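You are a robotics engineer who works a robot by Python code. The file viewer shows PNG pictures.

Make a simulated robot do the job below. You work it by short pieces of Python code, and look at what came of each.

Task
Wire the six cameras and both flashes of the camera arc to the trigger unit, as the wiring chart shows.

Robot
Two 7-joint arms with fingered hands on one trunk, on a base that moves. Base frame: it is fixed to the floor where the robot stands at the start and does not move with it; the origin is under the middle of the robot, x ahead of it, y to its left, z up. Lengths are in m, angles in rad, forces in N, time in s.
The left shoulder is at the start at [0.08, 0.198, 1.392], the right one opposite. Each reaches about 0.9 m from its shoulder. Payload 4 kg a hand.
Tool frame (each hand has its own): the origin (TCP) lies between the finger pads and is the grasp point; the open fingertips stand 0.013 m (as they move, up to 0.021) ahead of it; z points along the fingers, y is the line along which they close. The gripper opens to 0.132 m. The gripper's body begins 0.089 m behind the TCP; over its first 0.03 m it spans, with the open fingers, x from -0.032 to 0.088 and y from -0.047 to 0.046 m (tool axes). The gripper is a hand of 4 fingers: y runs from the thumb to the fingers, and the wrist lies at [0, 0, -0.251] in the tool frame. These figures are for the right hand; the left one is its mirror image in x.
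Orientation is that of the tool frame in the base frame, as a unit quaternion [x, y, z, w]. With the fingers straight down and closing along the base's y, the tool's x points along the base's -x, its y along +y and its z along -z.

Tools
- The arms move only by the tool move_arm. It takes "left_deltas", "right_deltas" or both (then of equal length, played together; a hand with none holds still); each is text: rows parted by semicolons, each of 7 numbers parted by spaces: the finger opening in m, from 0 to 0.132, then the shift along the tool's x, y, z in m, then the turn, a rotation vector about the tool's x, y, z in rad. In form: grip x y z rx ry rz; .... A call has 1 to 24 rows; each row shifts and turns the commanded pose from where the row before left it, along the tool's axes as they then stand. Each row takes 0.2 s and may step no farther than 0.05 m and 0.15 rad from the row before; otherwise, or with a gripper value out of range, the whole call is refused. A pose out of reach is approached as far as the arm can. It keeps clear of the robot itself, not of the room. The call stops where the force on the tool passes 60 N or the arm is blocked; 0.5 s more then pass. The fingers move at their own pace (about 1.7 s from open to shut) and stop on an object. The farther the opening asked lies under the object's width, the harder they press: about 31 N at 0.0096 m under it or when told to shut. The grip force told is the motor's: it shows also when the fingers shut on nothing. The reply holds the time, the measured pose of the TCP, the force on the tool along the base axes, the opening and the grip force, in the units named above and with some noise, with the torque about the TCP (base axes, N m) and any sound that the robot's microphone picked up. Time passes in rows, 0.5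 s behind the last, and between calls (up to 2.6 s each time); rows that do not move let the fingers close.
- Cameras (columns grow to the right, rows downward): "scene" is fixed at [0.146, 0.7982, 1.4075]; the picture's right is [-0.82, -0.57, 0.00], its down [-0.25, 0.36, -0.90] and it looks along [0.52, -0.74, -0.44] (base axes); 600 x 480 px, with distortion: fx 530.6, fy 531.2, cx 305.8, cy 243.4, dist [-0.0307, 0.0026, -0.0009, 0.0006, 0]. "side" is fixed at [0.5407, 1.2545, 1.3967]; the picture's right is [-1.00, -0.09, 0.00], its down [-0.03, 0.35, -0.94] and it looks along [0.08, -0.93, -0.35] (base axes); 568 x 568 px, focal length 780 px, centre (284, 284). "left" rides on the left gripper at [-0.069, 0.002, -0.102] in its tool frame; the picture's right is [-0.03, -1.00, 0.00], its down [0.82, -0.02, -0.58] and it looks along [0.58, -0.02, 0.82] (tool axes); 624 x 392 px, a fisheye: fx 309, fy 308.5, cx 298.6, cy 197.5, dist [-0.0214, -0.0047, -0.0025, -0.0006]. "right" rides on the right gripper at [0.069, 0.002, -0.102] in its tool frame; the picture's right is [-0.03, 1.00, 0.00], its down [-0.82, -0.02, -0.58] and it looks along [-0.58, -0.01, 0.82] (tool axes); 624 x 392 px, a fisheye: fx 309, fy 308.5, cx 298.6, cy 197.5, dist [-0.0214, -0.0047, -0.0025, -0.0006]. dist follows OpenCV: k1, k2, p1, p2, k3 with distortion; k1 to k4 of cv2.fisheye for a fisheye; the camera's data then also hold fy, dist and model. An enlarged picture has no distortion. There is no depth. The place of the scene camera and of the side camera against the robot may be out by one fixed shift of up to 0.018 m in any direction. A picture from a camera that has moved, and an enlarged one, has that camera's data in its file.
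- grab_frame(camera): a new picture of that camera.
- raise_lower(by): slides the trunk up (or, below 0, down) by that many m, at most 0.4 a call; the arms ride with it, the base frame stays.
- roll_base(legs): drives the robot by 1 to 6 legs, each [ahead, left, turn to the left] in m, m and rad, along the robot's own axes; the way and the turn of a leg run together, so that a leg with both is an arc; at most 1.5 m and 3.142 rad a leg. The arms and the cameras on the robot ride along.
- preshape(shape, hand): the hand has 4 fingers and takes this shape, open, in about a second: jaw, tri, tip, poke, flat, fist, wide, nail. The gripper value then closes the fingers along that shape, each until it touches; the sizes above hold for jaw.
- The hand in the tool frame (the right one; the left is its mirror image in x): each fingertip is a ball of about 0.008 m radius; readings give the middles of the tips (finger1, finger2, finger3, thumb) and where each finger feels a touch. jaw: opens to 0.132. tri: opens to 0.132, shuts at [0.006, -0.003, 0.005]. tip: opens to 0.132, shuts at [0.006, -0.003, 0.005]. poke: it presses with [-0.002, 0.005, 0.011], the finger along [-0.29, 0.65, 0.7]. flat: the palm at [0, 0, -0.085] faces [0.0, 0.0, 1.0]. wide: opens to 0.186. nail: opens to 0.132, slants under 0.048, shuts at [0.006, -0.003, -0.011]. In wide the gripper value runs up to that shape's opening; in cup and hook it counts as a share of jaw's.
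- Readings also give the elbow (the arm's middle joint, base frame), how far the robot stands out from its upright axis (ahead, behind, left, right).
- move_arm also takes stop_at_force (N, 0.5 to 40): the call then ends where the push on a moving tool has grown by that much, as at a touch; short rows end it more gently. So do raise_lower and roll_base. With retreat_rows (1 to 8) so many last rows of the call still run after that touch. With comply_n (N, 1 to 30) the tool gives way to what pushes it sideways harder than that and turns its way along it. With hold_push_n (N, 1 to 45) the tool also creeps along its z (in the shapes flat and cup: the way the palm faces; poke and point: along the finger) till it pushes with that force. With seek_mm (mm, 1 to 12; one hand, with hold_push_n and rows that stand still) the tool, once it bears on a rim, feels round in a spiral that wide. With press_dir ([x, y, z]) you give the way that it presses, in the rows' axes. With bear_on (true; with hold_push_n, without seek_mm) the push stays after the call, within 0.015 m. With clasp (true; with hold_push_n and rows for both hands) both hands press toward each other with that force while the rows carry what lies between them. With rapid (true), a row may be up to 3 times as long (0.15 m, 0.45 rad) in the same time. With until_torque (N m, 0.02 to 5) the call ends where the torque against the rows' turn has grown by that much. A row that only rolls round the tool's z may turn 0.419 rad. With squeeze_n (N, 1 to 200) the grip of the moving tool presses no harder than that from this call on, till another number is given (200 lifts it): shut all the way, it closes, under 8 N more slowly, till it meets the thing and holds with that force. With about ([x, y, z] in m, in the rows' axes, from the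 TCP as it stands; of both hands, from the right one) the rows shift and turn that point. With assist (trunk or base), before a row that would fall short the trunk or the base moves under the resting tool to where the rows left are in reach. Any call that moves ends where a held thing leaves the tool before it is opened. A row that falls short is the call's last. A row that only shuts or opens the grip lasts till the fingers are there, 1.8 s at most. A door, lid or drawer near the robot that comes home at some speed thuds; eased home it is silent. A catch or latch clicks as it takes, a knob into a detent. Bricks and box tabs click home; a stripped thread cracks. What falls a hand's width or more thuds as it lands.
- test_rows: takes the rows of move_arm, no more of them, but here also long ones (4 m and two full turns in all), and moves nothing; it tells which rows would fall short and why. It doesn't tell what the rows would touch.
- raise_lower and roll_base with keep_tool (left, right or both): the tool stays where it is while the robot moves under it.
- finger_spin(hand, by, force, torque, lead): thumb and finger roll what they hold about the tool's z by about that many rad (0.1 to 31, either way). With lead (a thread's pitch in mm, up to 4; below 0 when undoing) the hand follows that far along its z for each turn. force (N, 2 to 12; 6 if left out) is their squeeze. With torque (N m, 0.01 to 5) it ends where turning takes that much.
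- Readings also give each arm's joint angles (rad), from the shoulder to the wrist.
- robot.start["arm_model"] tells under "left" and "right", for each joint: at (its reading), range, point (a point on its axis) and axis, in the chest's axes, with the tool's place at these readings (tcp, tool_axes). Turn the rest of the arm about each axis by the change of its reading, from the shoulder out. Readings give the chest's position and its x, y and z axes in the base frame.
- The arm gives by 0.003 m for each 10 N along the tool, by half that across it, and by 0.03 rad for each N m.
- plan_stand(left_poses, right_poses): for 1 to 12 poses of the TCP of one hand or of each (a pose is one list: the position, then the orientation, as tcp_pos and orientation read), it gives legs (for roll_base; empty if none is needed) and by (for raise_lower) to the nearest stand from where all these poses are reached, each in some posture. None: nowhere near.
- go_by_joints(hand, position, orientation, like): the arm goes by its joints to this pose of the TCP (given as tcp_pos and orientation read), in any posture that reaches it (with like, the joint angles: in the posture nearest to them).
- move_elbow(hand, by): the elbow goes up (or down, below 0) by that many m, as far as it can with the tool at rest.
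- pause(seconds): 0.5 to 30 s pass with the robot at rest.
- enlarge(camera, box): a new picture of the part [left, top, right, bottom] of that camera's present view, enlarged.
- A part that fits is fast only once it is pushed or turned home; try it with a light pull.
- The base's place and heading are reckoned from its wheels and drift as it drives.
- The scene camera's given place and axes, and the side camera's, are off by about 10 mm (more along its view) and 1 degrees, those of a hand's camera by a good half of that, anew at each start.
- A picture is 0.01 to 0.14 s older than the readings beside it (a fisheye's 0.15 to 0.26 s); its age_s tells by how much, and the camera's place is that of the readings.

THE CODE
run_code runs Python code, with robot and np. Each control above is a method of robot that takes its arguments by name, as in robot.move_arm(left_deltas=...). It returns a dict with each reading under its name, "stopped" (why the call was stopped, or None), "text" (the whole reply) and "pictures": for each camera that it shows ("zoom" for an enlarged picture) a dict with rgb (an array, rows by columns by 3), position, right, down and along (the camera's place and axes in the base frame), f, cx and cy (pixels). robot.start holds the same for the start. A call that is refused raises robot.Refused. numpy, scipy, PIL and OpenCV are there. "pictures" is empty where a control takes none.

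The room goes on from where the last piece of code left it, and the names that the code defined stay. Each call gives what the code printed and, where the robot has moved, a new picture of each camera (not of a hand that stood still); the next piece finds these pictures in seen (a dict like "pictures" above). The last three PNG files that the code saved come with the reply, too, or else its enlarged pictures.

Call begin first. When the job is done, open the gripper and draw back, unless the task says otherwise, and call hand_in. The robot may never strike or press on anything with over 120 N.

Request:
begin()

```text
The code runs in /workdir/runs/start0.
t: 0.0
left_tcp_pos: [0.587, -0.0025, 1.1438]
left_orientation: [0.0, 1.0, 0.001, -0.001]
left_wrist_force: [0.1, 0.2, -0.2]
left_moment: [0.01, 0.01, 0.0]
left_gripper_width: 0.1319
left_finger_force: 0.2
left_shape: jaw
left_fingertips: [[-0.0175, 0.0737, 0.0053], [0.018, 0.0741, 0.0049], [0.0175, -0.0737, 0.0048], [-0.0182, -0.0737, 0.005]]
left_joint angles: [-0.377, 0.553, 1.016, 0.49, 1.854, 2.852, -2.482]
left_elbow: [0.3193, 0.1062, 1.2855]
right_tcp_pos: [0.3225, -0.4221, 1.0256]
right_orientation: [-0.001, 1.0, 0.0, 0.0]
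right_wrist_force: [0.1, 0.1, -0.3]
right_moment: [-0.04, -0.03, 0.0]
right_gripper_width: 0.1319
right_finger_force: 0.1
right_shape: jaw
right_fingertips: [[0.0177, 0.0732, 0.0055], [-0.0178, 0.0732, 0.005], [-0.0184, -0.0746, 0.0044], [0.0174, -0.0732, 0.0055]]
right_joint angles: [0.749, -0.682, 1.484, 1.25, 1.89, 2.815, -0.429]
right_elbow: [0.1092, -0.225, 1.1722]
trunk travel left (down, up): [-0.801, 0.039]
robot x, y, heading: [0.0023, -0.0003, 0.0]
stands out: [0.682, 0.275, 0.284, 0.504]
chest position: [0.0035, -0.0022, 1.3921]
chest axes: [[1.0, 0.0, -0.0021], [0.0, 1.0, 0.001], [0.0021, -0.001, 1.0]]
at 0 s; pictures: scene, right, left, side
```

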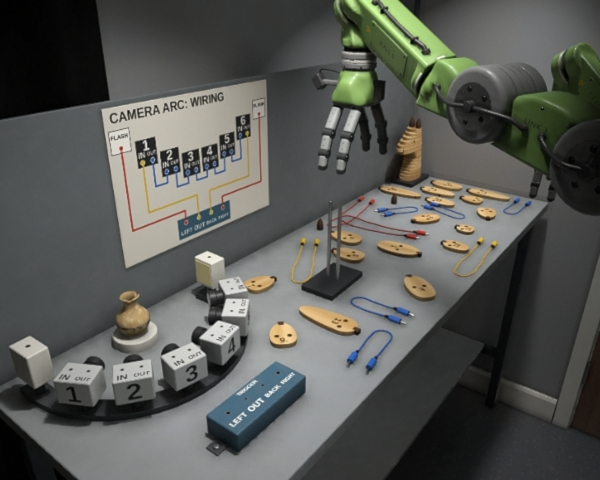

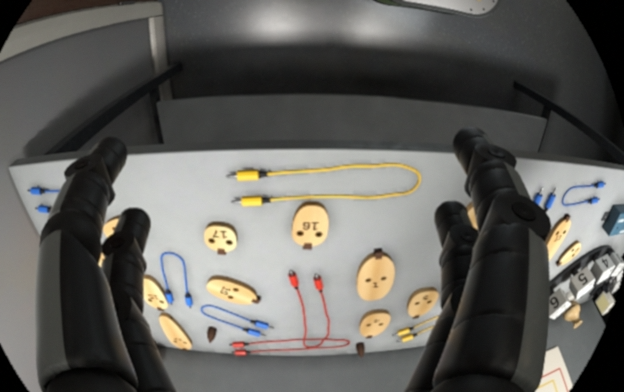

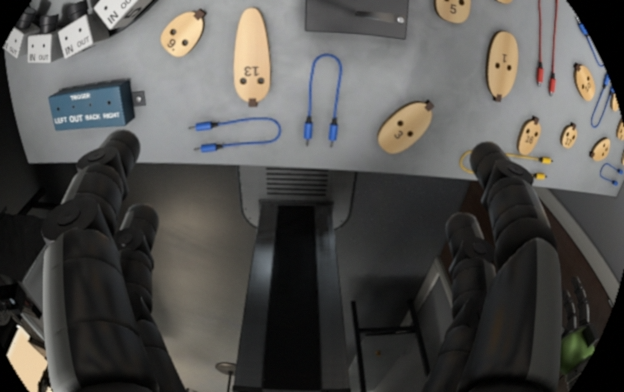

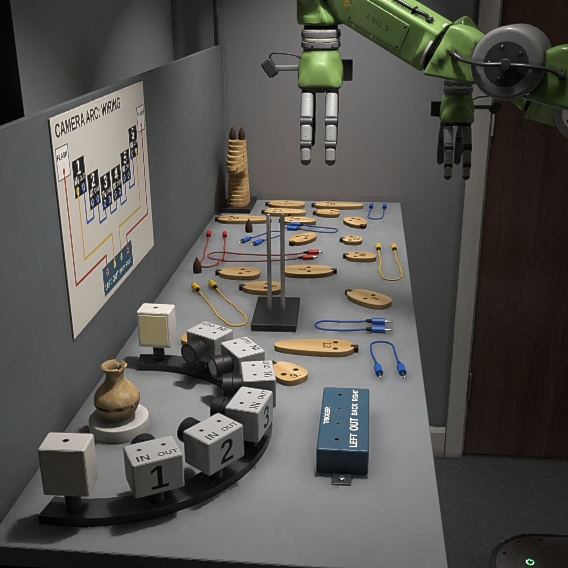

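```python
print(robot.start.keys())
print({k:v for k,v in robot.start['pictures']['left'].items() if k!='rgb'})
print(robot.start['arm_model'])
r=robot.enlarge(camera='scene',box=[90,70,290,280])
r=robot.enlarge(camera='scene',box=[0,240,320,470])
r=robot.enlarge(camera='scene',box=[280,160,560,380])
print({k:v for k,v in r['pictures']['zoom'].items() if k!='rgb'}, r['pictures']['zoom']['rgb'].shape)
```

```text
dict_keys(['stopped', 'text', 't', 'left_tcp_pos', 'left_orientation', 'left_wrist_force', 'left_moment', 'left_gripper_width', 'left_finger_force', 'left_shape', 'left_fingertips', 'left_joint angles', 'left_elbow', 'right_tcp_pos', 'right_orientation', 'right_wrist_force', 'right_moment', 'right_gripper_width', 'right_finger_force', 'right_shape', 'right_fingertips', 'right_joint angles', 'right_elbow', 'trunk travel left (down, up)', 'robot x, y, heading', 'stands out', 'chest position', 'chest axes', 'pictures', 'arm_model'])
{'position': array([ 6.5660e-01, -1.0000e-04,  1.2439e+00]), 'right': array([ 0.0252, -0.9997, -0.0012]), 'down': array([-0.8154, -0.0213,  0.5785]), 'along': array([-0.5783, -0.0135, -0.8157]), 'f': 309.0, 'cx': 298.6, 'cy': 197.5, 'fy': 308.5, 'dist': array([-0.0214, -0.0047, -0.0025, -0.0006]), 'model': 'fisheye', 'age_s': 0.199}
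{'left': {'at': [-0.37647, 0.55257, 1.01596, 0.49079, 1.85424, 2.85169, -2.48116], 'range': [[-1.8675, 1.8675], [-1.15192, 2.16421], [-0.45379, 1.65806], [0.03491, 2.56563], [-2.86234, 2.86234], [-2.86234, 2.86234], [-3.00197, 3.00197]], 'point': [[0.0768, 0.1991, 0.1001], [0.077, 0.199, 0.0001], [0.1593, 0.1664, -0.1426], [0.3155, 0.1047, -0.1066], [0.4114, 0.0668, -0.0923], [0.5815, -0.0005, 0.0055], [0.5818, -0.0006, -0.0645]], 'axis': [[-0.0021, 0.001, 1.0], [-0.3677, -0.9299, 0.0002], [-0.3677, -0.9299, 0.0002], [-0.3677, -0.9299, 0.0002], [-0.8202, 0.3242, -0.4714], [-0.6856, 0.5316, 0.4974], [-0.0033, 0.001, 1.0]], 'slides': [False, False, False, False, False, False, False], 'tcp': [0.5824, -0.0008, -0.2459], 'tool_axes': [[-1.0, -0.0001, -0.0033], [-0.0001, 1.0, -0.001], [0.0033, -0.001, -1.0]]}, 'right': {'at': [0.74805, -0.68277, 1.48301, 1.25035, 1.88984, 2.81539, -0.42953], 'range': [[-1.8675, 1.8675], [-1.15192, 2.16421], [-0.45379, 1.65806], [0.03491, 2.56563], [-2.86234, 2.86234], [-2.86234, 2.86234], [-3.00197, 3.00197]], 'point': [[0.0768, -0.196, 0.1006], [0.077, -0.1961, 0.0005], [-0.0004, -0.1241, -0.13], [0.1065, -0.2233, -0.2208], [0.1822, -0.2935, -0.2075], [0.3169, -0.4186, -0.1114], [0.3172, -0.4187, -0.1814]], 'axis': [[0.0021, -0.001, -1.0], [-0.6802, -0.733, -0.0007], [-0.6802, -0.733, -0.0007], [-0.6802, -0.733, -0.0007], [0.6493, -0.603, 0.4634], [0.7891, -0.3614, -0.4966], [0.0039, -0.0013, -1.0]], 'slides': [False, False, False, False, False, False, False], 'tcp': [0.3179, -0.4189, -0.3627], 'tool_axes': [[-1.0, 0.0003, -0.0039], [0.0003, 1.0, -0.0013], [0.0039, -0.0013, -1.0]]}}
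{'position': array([0.146 , 0.7982, 1.4075]), 'right': array([-0.8187, -0.5742,  0.    ]), 'down': array([-0.252 ,  0.3593, -0.8986]), 'along': array([ 0.516 , -0.7356, -0.4389]), 'f': 1128.0, 'cx': 54.9, 'cy': 181.8, 'age_s': 0.083} (479, 600, 3)
at 0 s; pictures: 002_zoom.png, 003_zoom.png, 004_zoom.png
```

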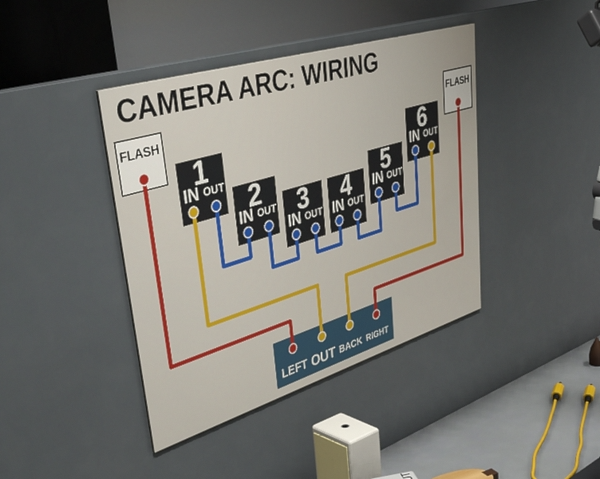

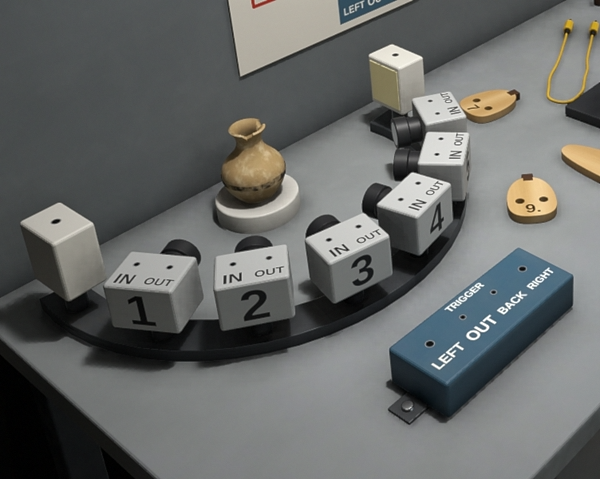

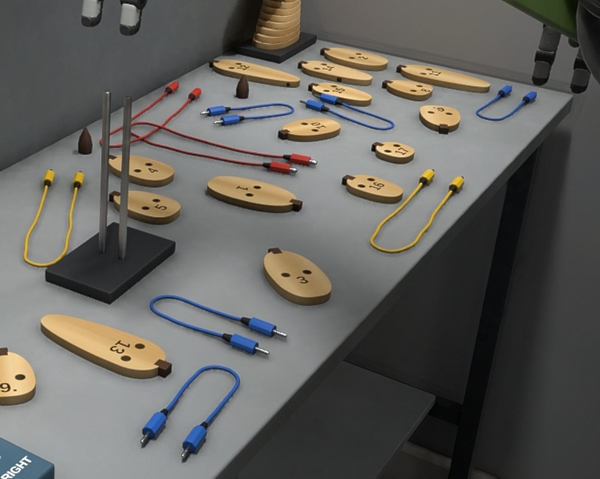

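```python
import cv2, time
from PIL import Image
from scipy.spatial.transform import Rotation as Rot
np.set_printoptions(precision=4,suppress=True,linewidth=160)
def camR(p): return np.array([p['right'],p['down'],p['along']]).T
def ray(p,u,v):
    fx=p['f']; fy=p.get('fy',fx)
    K=np.array([[fx,0,p['cx']],[0,fy,p['cy']],[0,0,1.]])
    pt=np.array([[[u,v]]],float)
    if p.get('model')=='fisheye':
        x=(u-p['cx'])/fx; y=(v-p['cy'])/fy; td=np.hypot(x,y); k=p['dist']; t=td
        for _ in range(20): t=td/(1+k[0]*t**2+k[1]*t**4+k[2]*t**6+k[3]*t**8)
        d=np.array([np.sin(t)*x/max(td,1e-9),np.sin(t)*y/max(td,1e-9),np.cos(t)])
    elif 'dist' in p:
        x,y=cv2.undistortPoints(pt,K,np.array(p['dist']))[0,0]; d=np.array([x,y,1])
    else:
        d=np.array([(u-p['cx'])/fx,(v-p['cy'])/fy,1])
    d=camR(p)@d
    return np.array(p['position']),d/np.linalg.norm(d)
def proj(p,X):
    X=np.asarray(X,float)
    c=(X-np.array(p['position']))@camR(p)
    fx=p['f']; fy=p.get('fy',fx)
    if p.get('model')=='fisheye':
        r=np.hypot(c[...,0],c[...,1]); t=np.arctan2(r,c[...,2]); k=p['dist']
        td=t*(1+k[0]*t**2+k[1]*t**4+k[2]*t**6+k[3]*t**8); s=td/np.maximum(r,1e-9)
        return np.stack([p['cx']+fx*c[...,0]*s,p['cy']+fy*c[...,1]*s],-1)
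    x=c[...,0]/c[...,2]; y=c[...,1]/c[...,2]
    if 'dist' in p:
        k=p['dist']; r2=x*x+y*y; s=1+k[0]*r2+k[1]*r2**2+k[4]*r2**3
        x,y=x*s+2*k[2]*x*y+k[3]*(r2+2*x*x), y*s+k[2]*(r2+2*y*y)+2*k[3]*x*y
    return np.stack([p['cx']+fx*x,p['cy']+fy*y],-1)
def onz(p,u,v,z):
    o,d=ray(p,u,v); return o+d*(z-o[2])/d[2]
def tri(obs):
    A=np.zeros((3,3));b=np.zeros(3);rs=[]
    for p,u,v in obs:
        o,d=ray(p,u,v); M=np.eye(3)-np.outer(d,d); A+=M;b+=M@o; rs.append((o,M))
    X=np.linalg.solve(A,b)
    return X,[float(np.round(np.linalg.norm(M@(X-o)),4)) for o,M in rs]
P0=robot.start['pictures']
S,D,L,R=P0['scene'],P0['side'],P0['left'],P0['right']
print(tri([(S,343,325),(D,340,349),(L,254,76)]))
print(tri([(S,283,337),(D,290,374),(L,182,33)]))
print(tri([(S,420,287),(D,369,298),(L,405,127)]))
print(tri([(S,465,229),(D,358,257),(L,529,134),(R,310,224)]))
r=robot.enlarge(camera='side',box=[20,280,400,560])
r=robot.enlarge(camera='side',box=[180,180,420,400])
r=robot.enlarge(camera='left',box=[180,40,360,170])
```

```text
(array([0.5607, 0.0642, 0.8275]), [0.0115, 0.011, 0.0056])
(array([0.6321, 0.1626, 0.8281]), [0.0091, 0.0063, 0.0048])
(array([ 0.5022, -0.1538,  0.833 ]), [0.0136, 0.0065, 0.0077])
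(array([ 0.5128, -0.4127,  0.84  ]), [0.0189, 0.0086, 0.0061, 0.0125])
at 0 s; pictures: 005_zoom.png, 006_zoom.png, 007_zoom.png
```

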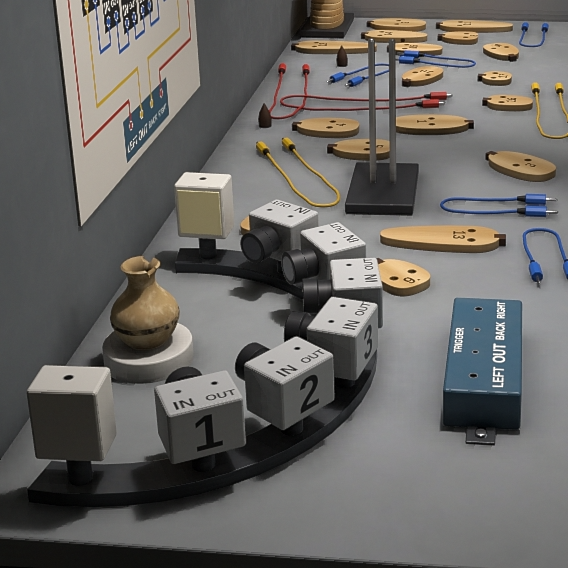

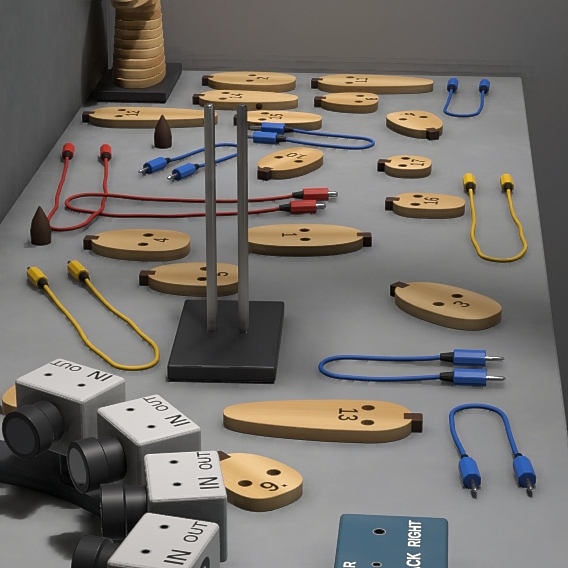

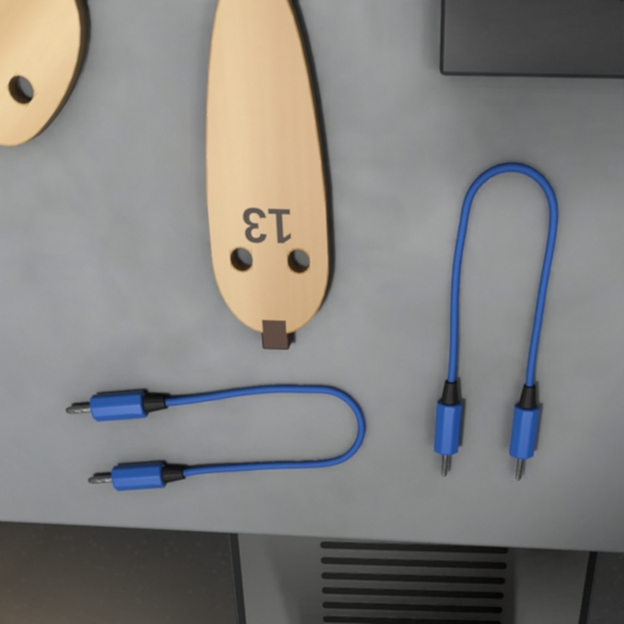

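```python
import datetime; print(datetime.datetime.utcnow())
def zoom(cam,box): return robot.enlarge(camera=cam,box=[int(round(b)) for b in box])['pictures']['zoom']
def save(ims,name,cols=None,h=None):
    ims=[i['rgb'] if isinstance(i,dict) else i for i in ims]
    if h is None: h=max(i.shape[0] for i in ims)
    ims=[cv2.resize(i,(int(i.shape[1]*h/i.shape[0]),h),interpolation=cv2.INTER_AREA if h<i.shape[0] else cv2.INTER_CUBIC) for i in ims]
    cols=cols or len(ims)
    rows=[np.hstack(ims[i:i+cols]) for i in range(0,len(ims),cols)]
    w=max(r.shape[1] for r in rows)
    rows=[np.pad(r,((0,0),(0,w-r.shape[1]),(0,0))) for r in rows]
    Image.fromarray(np.vstack(rows).astype(np.uint8)).save(name)
ims=[];ims2=[];ims3=[]
for sh in ['tip','nail','tri']:
    r=robot.preshape(shape=sh,hand='left')
    print(sh,r['left_fingertips'])
    for g in [0.04,0.012]:
        r=robot.move_arm(left_deltas=f"{g} 0 0 0 0 0 0")
        print(g,r['left_gripper_width'],r['left_fingertips'])
    ims.append(zoom('side',[250,30,390,180])); ims2.append(zoom('scene',[300,50,420,180])); ims3.append(r['pictures']['left'])
print(r['text'])
save(ims+ims2,'a.png',cols=3,h=400); save(ims3,'b.png',cols=2)
```

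```text
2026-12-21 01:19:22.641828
tip [[-0.0175, 0.0737, 0.0053], [0.018, 0.0741, 0.0049], [0.0175, -0.0737, 0.0048], [-0.0182, -0.0737, 0.005]]
0.04 0.0398 [[-0.018, 0.0279, 0.0046], [0.0176, 0.0282, 0.0053], [0.0179, -0.0279, 0.0053], [-0.0181, -0.0288, 0.0061]]
0.012 0.013 [[-0.0179, 0.0135, 0.0044], [0.018, 0.0133, 0.0051], [0.018, -0.0131, 0.0049], [-0.0184, -0.0128, 0.0052]]
Traceback (most recent call last):
  File "code3", line 20, in <module>
    ims.append(zoom('side',[250,30,390,180])); ims2.append(zoom('scene',[300,50,420,180])); ims3.append(r['pictures']['left'])
                                                                                                        ~~~~~~~~~~~~~^^^^^^^^
KeyError: 'left'
at 5 s; pictures: scene, left, side, 011_zoom.png, 012_zoom.png
```

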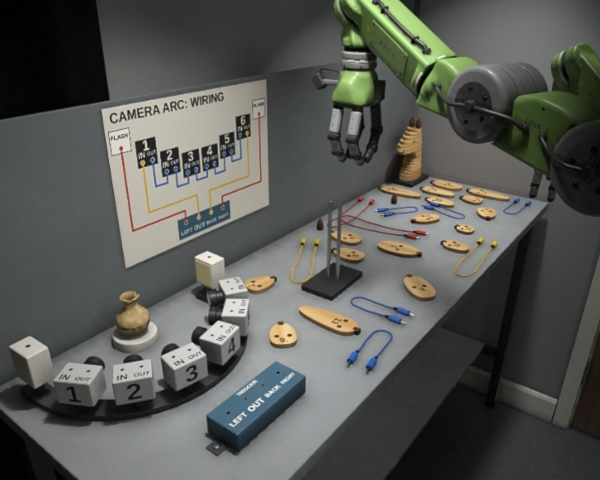

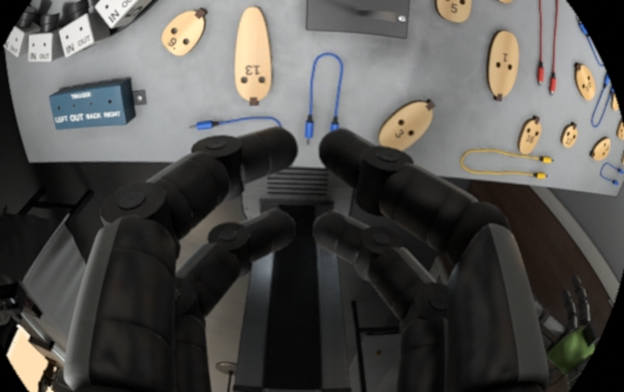

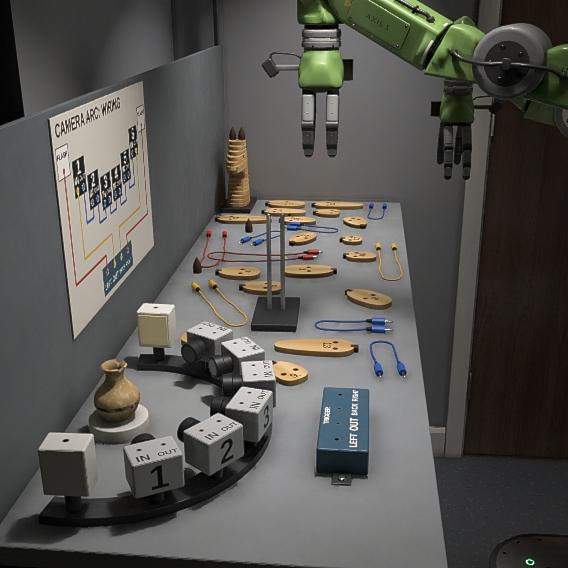

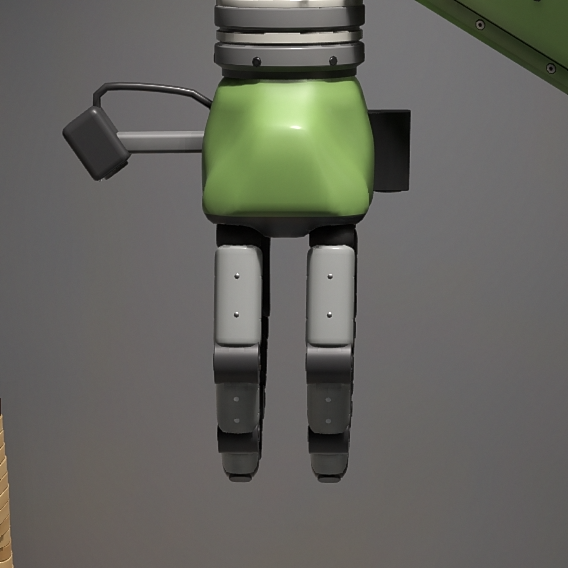

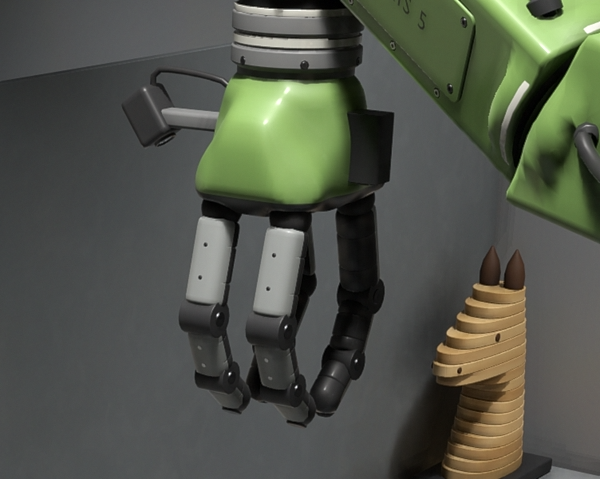

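```python
print(r['text'])
def grab(c): return robot.grab_frame(camera=c)['pictures'][c]
ims=[];ims2=[];ims3=[]
for sh in ['tip','nail','tri']:
    r=robot.preshape(shape=sh,hand='left')
    print(sh,r['left_fingertips'],r['left_shape'])
    for g in [0.04,0.022,0.012,0.0]:
        r=robot.move_arm(left_deltas=f"{g} 0 0 0 0 0 0")
        print(g,r['left_gripper_width'],r['left_fingertips'])
        if g==0.012:
            ims.append(zoom('side',[250,30,390,180])); ims2.append(zoom('scene',[300,50,420,180])); ims3.append(grab('left'))
print(r['text'])
save(ims+ims2,'a.png',cols=3,h=400); save(ims3,'b.png',cols=2)
```

```text
t: 5.2
left_tcp_pos: [0.5859, -0.0018, 1.1435]
left_orientation: [0.0, 1.0, 0.001, -0.001]
left_wrist_force: [0.0, -0.2, -0.7]
left_mean force: [0.29, -0.09, -0.11]
left_moment: [0.04, 0.0, 0.01]
left_gripper_width: 0.013
left_finger_force: 0.1
left_shape: tip
left_fingertips: [[-0.0179, 0.0135, 0.0044], [0.018, 0.0133, 0.0051], [0.018, -0.0131, 0.0049], [-0.0184, -0.0128, 0.0052]]
left_joint angles: [-0.375, 0.546, 1.028, 0.483, 1.85, 2.855, -2.485]
left_elbow: [0.3186, 0.1052, 1.2851]
right_tcp_pos: [0.3225, -0.4216, 1.0257]
right_orientation: [-0.001, 1.0, 0.001, -0.001]
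right_wrist_force: [0.6, 0.3, -0.3]
right_mean force: [0.05, -0.24, 0.12]
right_moment: [0.01, 0.02, 0.03]
right_gripper_width: 0.1319
right_finger_force: 0.1
right_shape: jaw
right_fingertips: [[0.0177, 0.0732, 0.0055], [-0.0178, 0.0732, 0.005], [-0.0184, -0.0746, 0.0044], [0.0174, -0.0732, 0.0055]]
right_joint angles: [0.747, -0.684, 1.485, 1.248, 1.888, 2.817, -0.429]
right_elbow: [0.107, -0.2234, 1.168]
left joints allow a turn about the tool's z of: [0.873, -5.411]
trunk travel left (down, up): [-0.801, 0.039]
robot x, y, heading: [0.0023, -0.0003, 0.0]
stands out: [0.681, 0.275, 0.284, 0.503]
chest position: [0.0035, -0.0022, 1.3921]
chest axes: [[1.0, 0.0, -0.0021], [0.0, 1.0, 0.001], [0.0021, -0.001, 1.0]]
tip [[-0.0175, 0.046, 0.0046], [0.0174, 0.046, 0.0047], [0.0177, -0.0463, 0.0047], [-0.0182, -0.0467, 0.0052]] tip
0.04 0.0399 [[-0.0183, 0.0277, 0.0047], [0.0182, 0.0288, 0.0047], [0.0183, -0.0277, 0.005], [-0.0179, -0.0279, 0.0057]]
0.022 0.0192 [[-0.0177, 0.0169, 0.0051], [0.0182, 0.0174, 0.0045], [0.0175, -0.0169, 0.0054], [-0.0185, -0.0182, 0.0052]]
0.012 0.0129 [[-0.0182, 0.0124, 0.0047], [0.0188, 0.0131, 0.0052], [0.0183, -0.0129, 0.0048], [-0.0177, -0.0128, 0.0053]]
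0.0 0.0001 [[-0.0177, 0.0049, 0.0045], [0.018, 0.0045, 0.0049], [0.0181, -0.0055, 0.0054], [-0.018, -0.0064, 0.0048]]
nail [[-0.0184, 0.0697, 0.0064], [0.0182, 0.07, 0.0069], [0.0176, -0.0699, 0.0074], [-0.0172, -0.071, 0.0058]] nail
0.04 0.0373 [[-0.0176, 0.0248, -0.0118], [0.0179, 0.0253, -0.011], [0.0188, -0.0247, -0.0107], [-0.0176, -0.0286, -0.0109]]
0.022 0.0217 [[-0.0183, 0.0168, -0.0122], [0.0182, 0.017, -0.012], [0.0177, -0.0173, -0.0119], [-0.0181, -0.0189, -0.0119]]
0.012 0.0099 [[-0.0183, 0.0133, -0.0102], [0.0183, 0.0125, -0.0109], [0.0171, -0.013, -0.0108], [-0.0187, -0.0127, -0.0106]]
0.0 0.0 [[-0.0177, 0.005, -0.0119], [0.0176, 0.0063, -0.0107], [0.0182, -0.006, -0.0106], [-0.0178, -0.0049, -0.0127]]
tri [[-0.0175, 0.0723, 0.0056], [0.0175, 0.069, 0.007], [0.0179, -0.0681, 0.0071], [-0.018, -0.0712, 0.0064]] tri
0.04 0.0405 [[-0.0177, 0.0269, 0.0044], [0.0186, 0.0272, 0.0049], [0.0173, -0.0278, 0.0043], [-0.0173, -0.0274, 0.0053]]
0.022 0.0234 [[-0.0182, 0.0181, 0.0057], [0.0179, 0.0189, 0.0048], [0.0185, -0.018, 0.0046], [-0.0183, -0.0188, 0.005]]
0.012 0.0136 [[-0.0177, 0.0131, 0.003], [0.0175, 0.0131, 0.0053], [0.0185, -0.0127, 0.0054], [-0.0167, -0.0144, 0.0051]]
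0.0 0.0001 [[-0.0185, 0.0059, 0.005], [0.0183, 0.0049, 0.0041], [0.0188, -0.005, 0.0049], [-0.0181, -0.0051, 0.0049]]
t: 24.8
left_tcp_pos: [0.5859, -0.0018, 1.1435]
left_orientation: [0.0, 1.0, 0.001, -0.001]
left_wrist_force: [-0.1, 0.7, 0.7]
left_mean force: [0.21, -0.01, 0.02]
left_moment: [-0.04, -0.01, -0.03]
left_gripper_width: 0.0001
left_finger_force: 30.8
left_shape: tri
left_fingertips: [[-0.0185, 0.0059, 0.005], [0.0183, 0.0049, 0.0041], [0.0188, -0.005, 0.0049], [-0.0181, -0.0051, 0.0049]]
left_joint angles: [-0.375, 0.546, 1.028, 0.483, 1.85, 2.855, -2.485]
left_elbow: [0.3186, 0.1052, 1.2851]
right_tcp_pos: [0.3224, -0.4216, 1.0257]
right_orientation: [-0.001, 1.0, 0.001, -0.001]
right_wrist_force: [-0.3, -0.2, 0.1]
right_mean force: [0.1, -0.04, 0.1]
right_moment: [-0.02, -0.03, -0.01]
right_gripper_width: 0.1319
right_finger_force: 0.0
right_shape: jaw
right_fingertips: [[0.0177, 0.0732, 0.0055], [-0.0178, 0.0732, 0.005], [-0.0184, -0.0746, 0.0044], [0.0174, -0.0732, 0.0055]]
right_joint angles: [0.747, -0.684, 1.485, 1.248, 1.888, 2.817, -0.429]
right_elbow: [0.107, -0.2234, 1.168]
left joints allow a turn about the tool's z of: [0.873, -5.411]
trunk travel left (down, up): [-0.801, 0.039]
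robot x, y, heading: [0.0023, -0.0003, 0.0]
stands out: [0.681, 0.275, 0.284, 0.503]
chest position: [0.0035, -0.0022, 1.3921]
chest axes: [[1.0, 0.0, -0.0021], [0.0, 1.0, 0.001], [0.0021, -0.001, 1.0]]
at 25 s; pictures: scene, left, side, a.png, b.png
```

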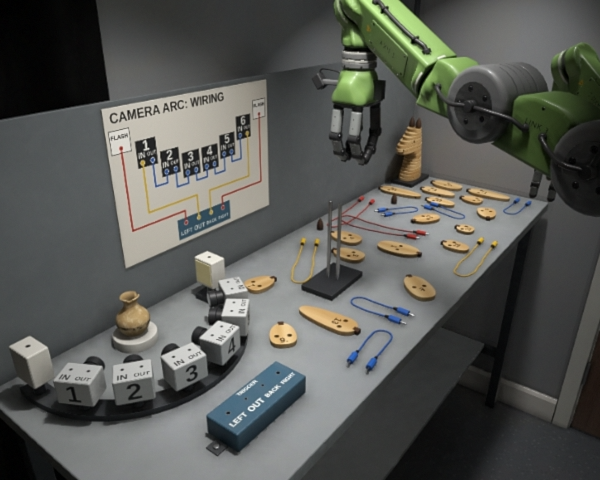

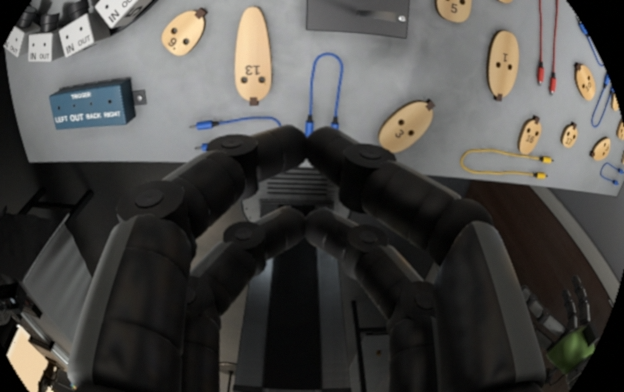

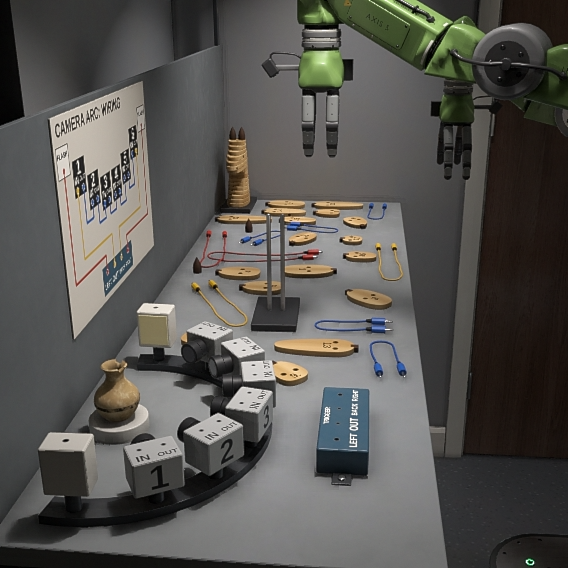

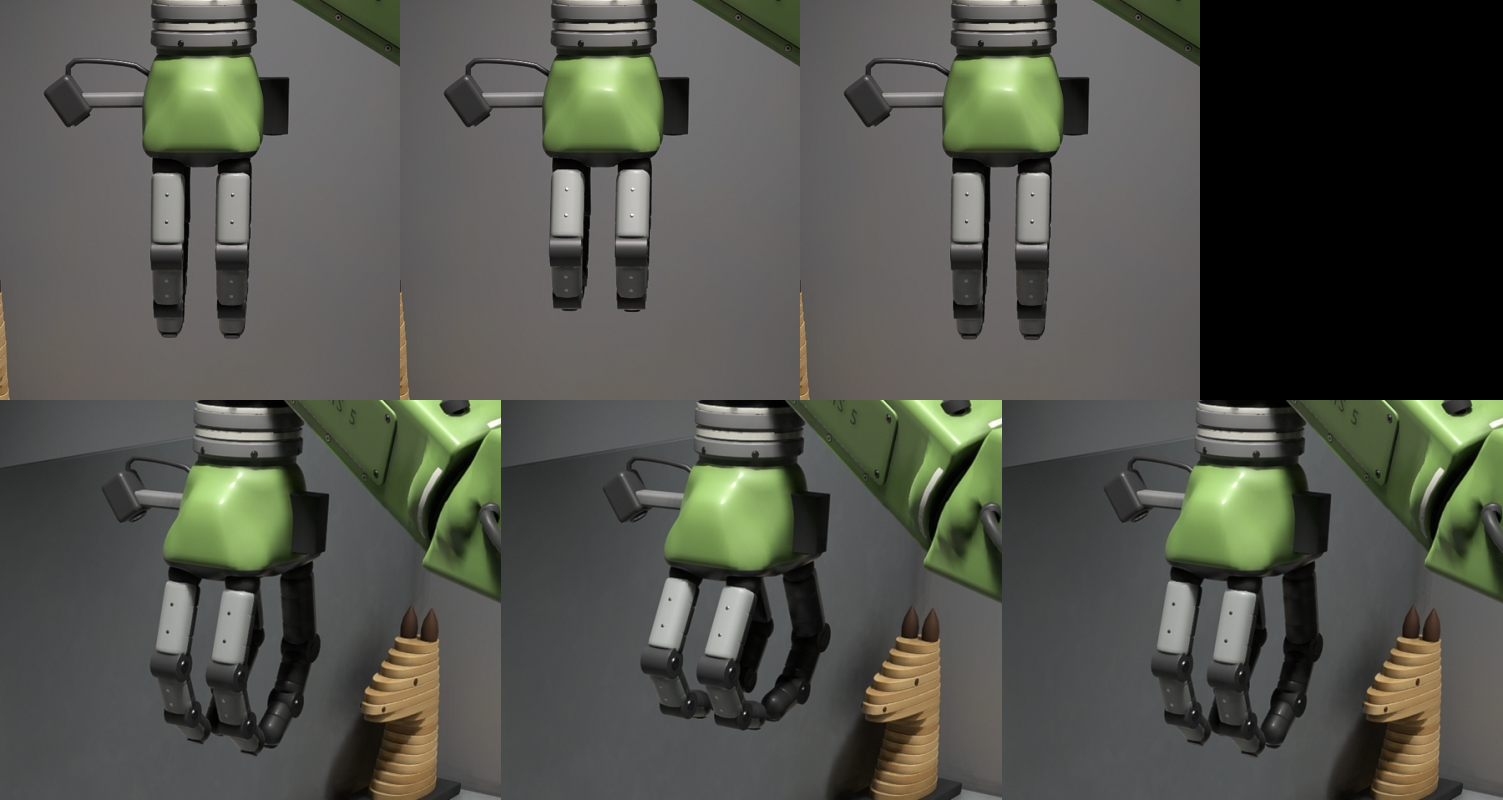

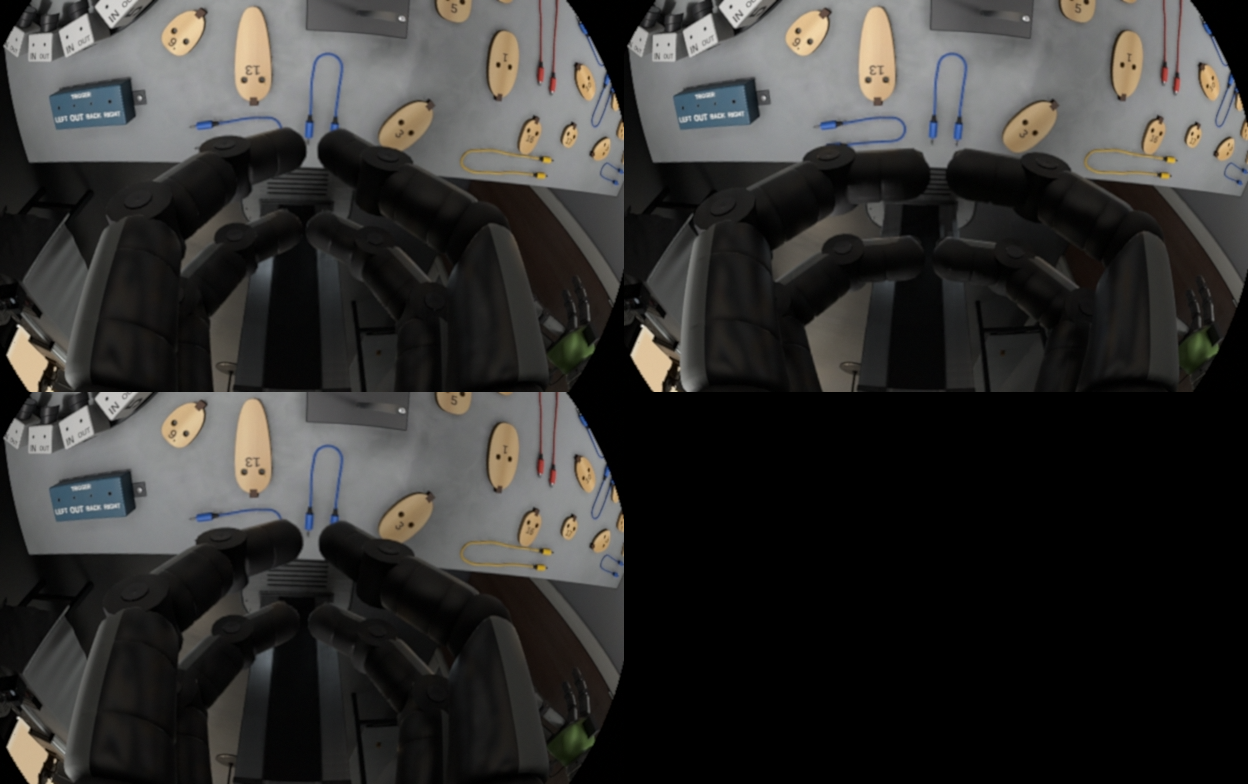

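```python
lib = r'''
from scipy.optimize import least_squares
ST={'r':None,'grip':{'left':0.0,'right':0.132}}
def upd(r):
    ST['r']=r; return r
def pose(h,r=None):
    r=r or ST['r']; return np.array(r[h+'_tcp_pos']),Rot.from_quat(r[h+'_orientation']).as_matrix()
def Rz(a): return Rot.from_rotvec([0,0,a]).as_matrix()
def Ry(a): return Rot.from_rotvec([0,a,0]).as_matrix()
def Rx(a): return Rot.from_rotvec([a,0,0]).as_matrix()
rad=np.radians; deg=np.degrees
CS={'left':-1.,'right':1.}
def ori(h,yaw,tilt=0,roll=0):
    # yaw: azimuth of the camera side; tilt>0: fingers lean toward that azimuth (camera on top)
    R0=np.diag([-1.,1,-1]) if h=='left' else np.diag([1.,-1,-1])
    return Rz(rad(yaw))@Rx(rad(roll))@Ry(-rad(tilt))@R0
def rows_between(p0,R0,p1,R1,g,step=0.03,astep=0.1,about=None):
    rv=Rot.from_matrix(R0.T@R1).as_rotvec()
    a=np.zeros(3) if about is None else np.array(about)
    n=int(max(1,np.ceil(np.linalg.norm(p1-p0)/step),np.ceil(np.linalg.norm(rv)/astep)))
    rows=[];pp,Rp=p0,R0
    q0=p0+R0@a;q1=p1+R1@a
    for i in range(1,n+1):
        Ri=R0@Rot.from_rotvec(rv*i/n).as_matrix(); pi=q0+(q1-q0)*i/n-Ri@a
        rows.append([g,*(Rp.T@(pi-pp)),*(rv/n)]); pp,Rp=pi,Ri
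    return rows
def txt(rows): return '; '.join(' '.join(f'{x:.5f}' for x in r) for r in rows)
def play(h,rows,**kw):
    for i in range(0,len(rows),24):
        r=upd(robot.move_arm(**{h+'_deltas':txt(rows[i:i+24])},**kw))
        if r['stopped']: print('STOPPED',r['stopped']); break
    ST['grip'][h]=rows[-1][0]
    return r
def err(h,p,R):
    p0,R0=pose(h); return np.linalg.norm(p-p0),np.linalg.norm(Rot.from_matrix(R0.T@R).as_rotvec())
def goto(h,p,R=None,g=None,step=0.03,astep=0.1,fix=0,about=None,**kw):
    p0,R0=pose(h); p=np.array(p,float); R=R0 if R is None else R
    g=ST['grip'][h] if g is None else g
    r=play(h,rows_between(p0,R0,p,R,g,step,astep,about),**kw)
    for _ in range(fix):
        e=err(h,p,R)
        if r['stopped'] or (e[0]<0.0004 and e[1]<0.004) or e[0]>0.01: break
        p0,R0=pose(h); r=play(h,rows_between(p0,R0,p,R,g,step,astep))
    e=err(h,p,R)
    if e[0]>0.004 or e[1]>0.03: print('off target',h,np.round(e,4))
    return r
def grip(h,g,**kw): return play(h,[[g,0,0,0,0,0,0]],**kw)
AM=robot.start['arm_model']
def fk(h,q,pts=False):
    m=AM[h]; R=np.eye(3); t=np.zeros(3); P=[]
    for i in range(7):
        ax=np.array(m['axis'][i]); ax=ax/np.linalg.norm(ax); pt=np.array(m['point'][i])
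        P.append(R@pt+t)
        Ri=Rot.from_rotvec(ax*(q[i]-m['at'][i])).as_matrix()
        t=t+R@(pt-Ri@pt); R=R@Ri
    p=R@np.array(m['tcp'])+t; Rt=R@np.array(m['tool_axes']).T
    return (p,Rt,np.array(P)) if pts else (p,Rt)
def chest(r=None):
    r=r or ST['r']; return np.array(r['chest position']),np.array(r['chest axes']).T
def ik(h,p,R,q0=None,ch=None,n=1,margin=0.05,seed=0):
    cp,cR=ch or chest(); pl=cR.T@(np.array(p)-cp); Rl=cR.T@R
    rg=np.array(AM[h]['range']); lo=rg[:,0]+margin; hi=rg[:,1]-margin
    rng=np.random.default_rng(seed); out=[]
    for k in range(n):
        qs=np.array(q0 if q0 is not None else ST['r'][h+'_joint angles']) if k==0 else rng.uniform(lo,hi)
        qs=np.clip(qs,lo+1e-4,hi-1e-4)
        def f(q):
            a,b=fk(h,q); return np.r_[a-pl,0.3*Rot.from_matrix(b.T@Rl).as_rotvec(),1e-3*(q-qs)]
        s=least_squares(f,qs,bounds=(lo,hi),max_nfev=60)
        e=np.linalg.norm(s.fun[:6])
        out.append((e,s.x))
    return out
def trial(h,p,R,g=None):
    p0,R0=pose(h); rv=Rot.from_matrix(R0.T@R).as_rotvec()
    return robot.test_rows(**{h+'_deltas':txt([[ST['grip'][h],*(R0.T@(np.array(p)-p0)),*rv]])})['text']
def status(h):
    r=ST['r']; print(h,'p',r[h+'_tcp_pos'],'q',r[h+'_joint angles'],'F',r[h+'_wrist_force'],'w',r[h+'_gripper_width'],r[h+'_finger_force'],'elbow',r[h+'_elbow'],'chest',r['chest position'])
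def zoomat(cam,X,half,pic=None):
    p=pic or grab(cam); u,v=proj(p,X); H,W=p['rgb'].shape[:2]
    u=np.clip(u,half,W-half); v=np.clip(v,half,H-half)
    return zoom(cam,[u-half,v-half,u+half,v+half])
'''
exec(lib)
upd(r)
print(fk('left',r['left_joint angles'])[0]@chest()[1].T+chest()[0])
r=upd(robot.preshape(shape='jaw',hand='left')); grip('left',0.132)
for p,y,t in [([0.62,0.1,1.10],0,35),([0.62,0.3,1.05],0,35),([0.65,0.45,1.05],0,35),([0.52,0.35,1.0],0,35)]:
    print(ik('left',p,ori('left',y,t))); print(trial('left',p,ori('left',y,t)))
```

```text
[ 0.5842 -0.0012  1.1447]
[(np.float64(1.26281867355462e-05), array([-0.2399, -0.0212,  0.8801,  1.3924,  2.3262,  2.0304, -2.0624]))]
every row is in reach
left fingertips at the last pose, as now bent (base frame): [[0.638, 0.174, 1.106], [0.608, 0.174, 1.086], [0.609, 0.026, 1.085], [0.638, 0.026, 1.106]]
[(np.float64(1.376013213059078e-05), array([ 0.2556, -0.0807,  0.8463,  1.3492,  2.706 ,  1.84  , -2.3702]))]
every row is in reach
left fingertips at the last pose, as now bent (base frame): [[0.638, 0.374, 1.056], [0.608, 0.374, 1.035], [0.609, 0.226, 1.035], [0.638, 0.226, 1.055]]
[(np.float64(0.0020198346916862264), array([ 0.534 ,  0.6733, -0.185 ,  1.6284,  2.8123,  1.9193, -2.6407]))]
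every row is in reach
left fingertips at the last pose, as now bent (base frame): [[0.668, 0.524, 1.056], [0.638, 0.524, 1.035], [0.639, 0.376, 1.034], [0.668, 0.376, 1.055]]
[(np.float64(3.183919645769805e-05), array([ 0.4787, -0.241 ,  0.5878,  1.7513,  2.8123,  1.8721, -2.5769]))]
every row is in reach
left fingertips at the last pose, as now bent (base frame): [[0.538, 0.424, 1.006], [0.508, 0.424, 0.985], [0.509, 0.276, 0.984], [0.538, 0.276, 1.005]]
at 26 s; pictures: scene, left, side
```

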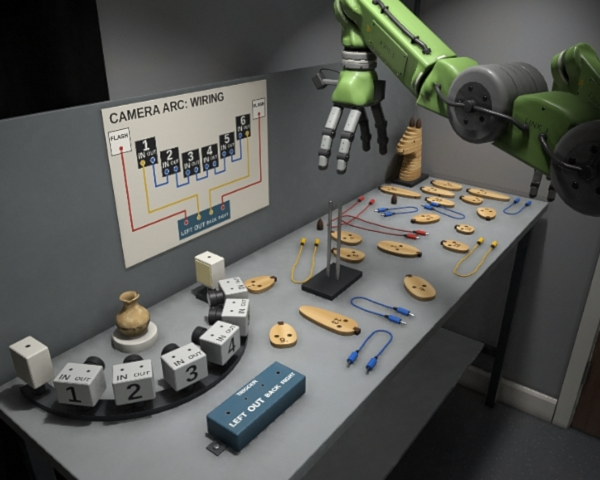

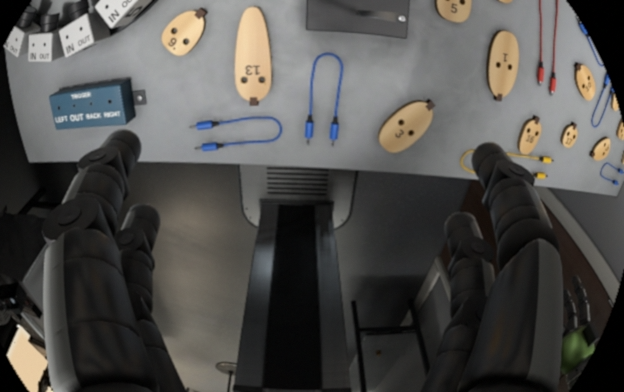

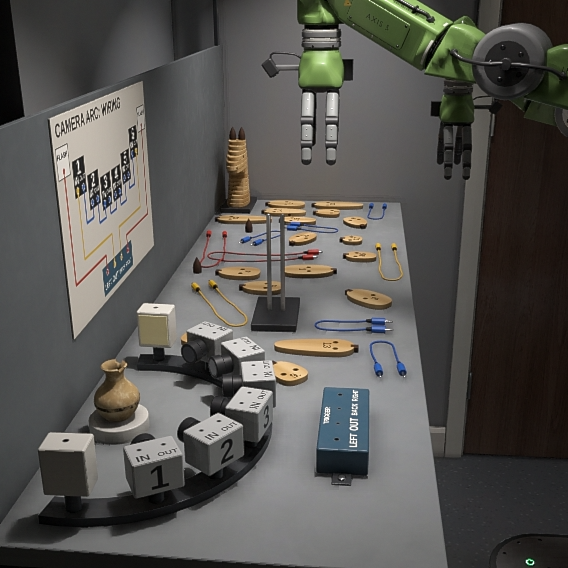

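```python
V={}
def snap(h,name,box=None):
    robot.pause(seconds=0.5)
    V[name]=grab(h); V[name+'_r']=ST['r']
    return V[name]
goto('left',[0.62,0.1,1.12],ori('left',0,35)); status('left'); snap('left','s1')
goto('left',[0.68,0.35,1.08],ori('left',0,35)); status('left'); snap('left','s2')
V['s2z']=zoom('left',[100,20,500,380])
save([V['s1'],V['s2']],'a.png')
save([V['s2z']],'b.png',h=900)
```

```text
left p [0.6204, 0.1004, 1.1184] q [-0.241, -0.026, 0.963, 1.351, 2.295, 2.079, -2.093] F [-1.0, 0.6, 0.3] w 0.1311 0.0 elbow [0.2275, 0.161, 1.1526] chest [0.0023, -0.0006, 1.3911]
left p [0.6813, 0.3483, 1.0781] q [0.319, 0.225, 0.757, 1.114, 2.751, 1.826, -2.421] F [-0.3, 0.5, 0.6] w 0.1311 0.0 elbow [0.2637, 0.2593, 1.1631] chest [0.003, -0.0011, 1.391]
at 32 s; pictures: scene, left, side, a.png, b.png
```

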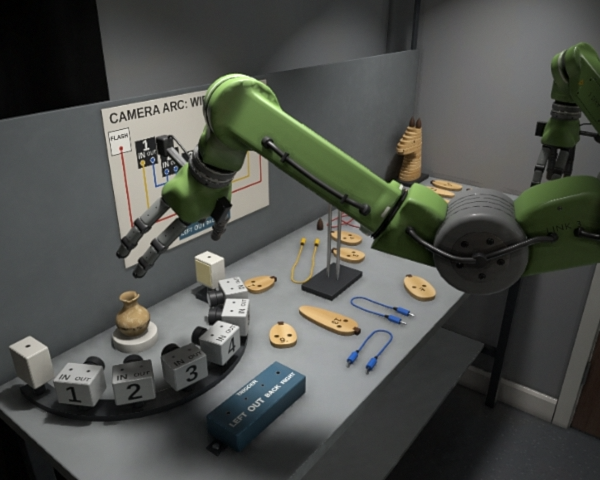

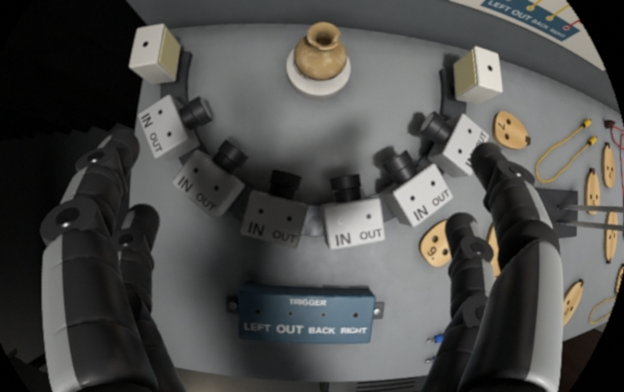

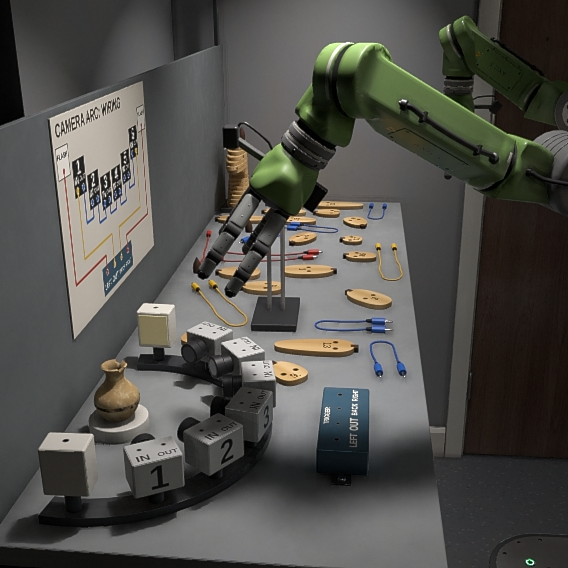

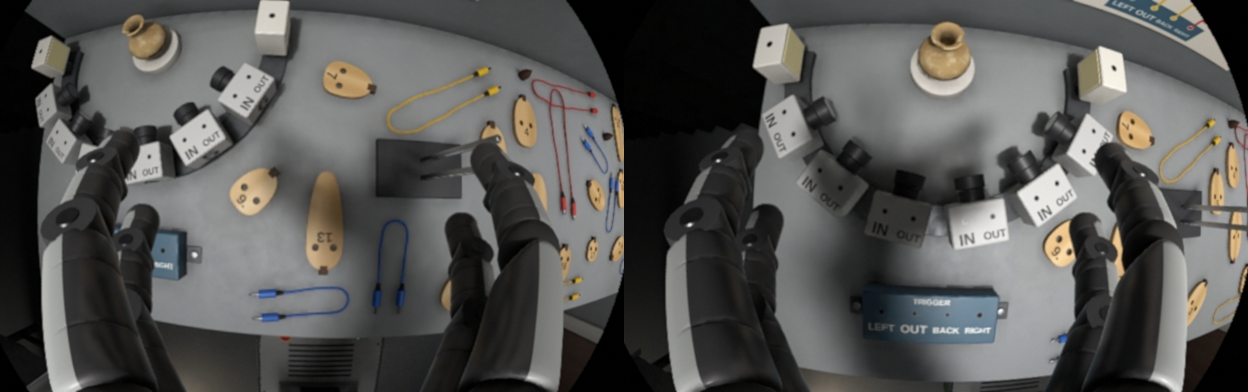

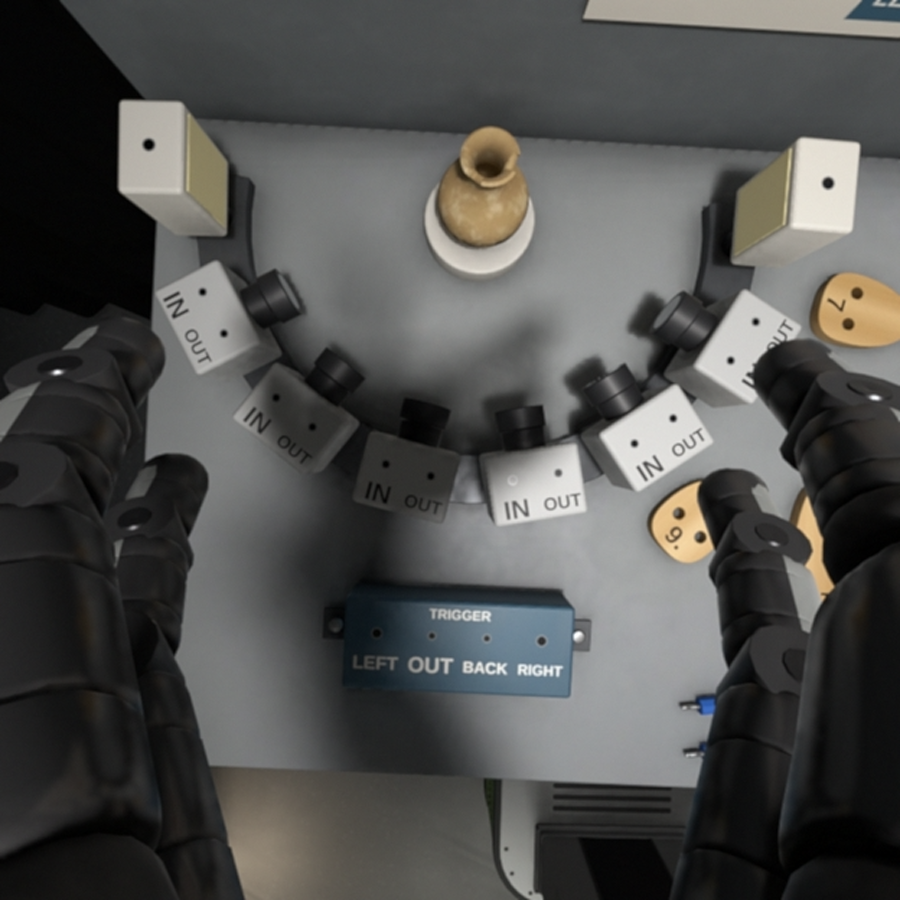

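```python
Z=V['s2z']; k=Z['rgb'].shape[0]/900; print(Z['rgb'].shape)
pix={'FL':(149,145),'1I':(202,292),'1O':(224,333),'2I':(276,398),'2O':(312,427),'3I':(386,464),'3O':(431,476),'4I':(513,481),'4O':(558,473),'5I':(634,443),'5O':(673,418),'6I':(731,360),'6O':(756,322),'FR':(828,183),'TL':(376,633),'TO':(432,636),'TB':(487,638),'TR':(542,641)}
s1={'FR':(272,14),'6I':(241,93),'6O':(256,78),'5I':(185,139),'5O':(205,128)}
for n in s1: print(n,tri([(Z,pix[n][0]*k,pix[n][1]*k),(V['s1'],*s1[n])]))
sd={'FL':(65,440),'FR':(156,306),'TL':(337,437),'TR':(340,394)}
for n in sd: print(n,tri([(Z,pix[n][0]*k,pix[n][1]*k),(D,*sd[n])]))
```

```text
(624, 624, 3)
FR (array([0.8299, 0.1336, 0.9284]), [0.0004, 0.0004])
6I (array([0.7359, 0.1677, 0.8984]), [0.002, 0.002])
6O (array([0.7586, 0.1512, 0.8951]), [0.0002, 0.0002])
5I (array([0.6815, 0.2304, 0.9041]), [0.0006, 0.0006])
5O (array([0.6958, 0.2065, 0.9028]), [0.0009, 0.0009])
FL (array([0.8489, 0.5191, 0.9198]), [0.0041, 0.0041])
FR (array([0.8386, 0.1278, 0.9229]), [0.0054, 0.0054])
TL (array([0.5472, 0.3905, 0.8633]), [0.0012, 0.0012])
TR (array([0.5447, 0.2759, 0.8635]), [0.0025, 0.0025])
at 32 s; pictures: none, as the robot has not moved
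```

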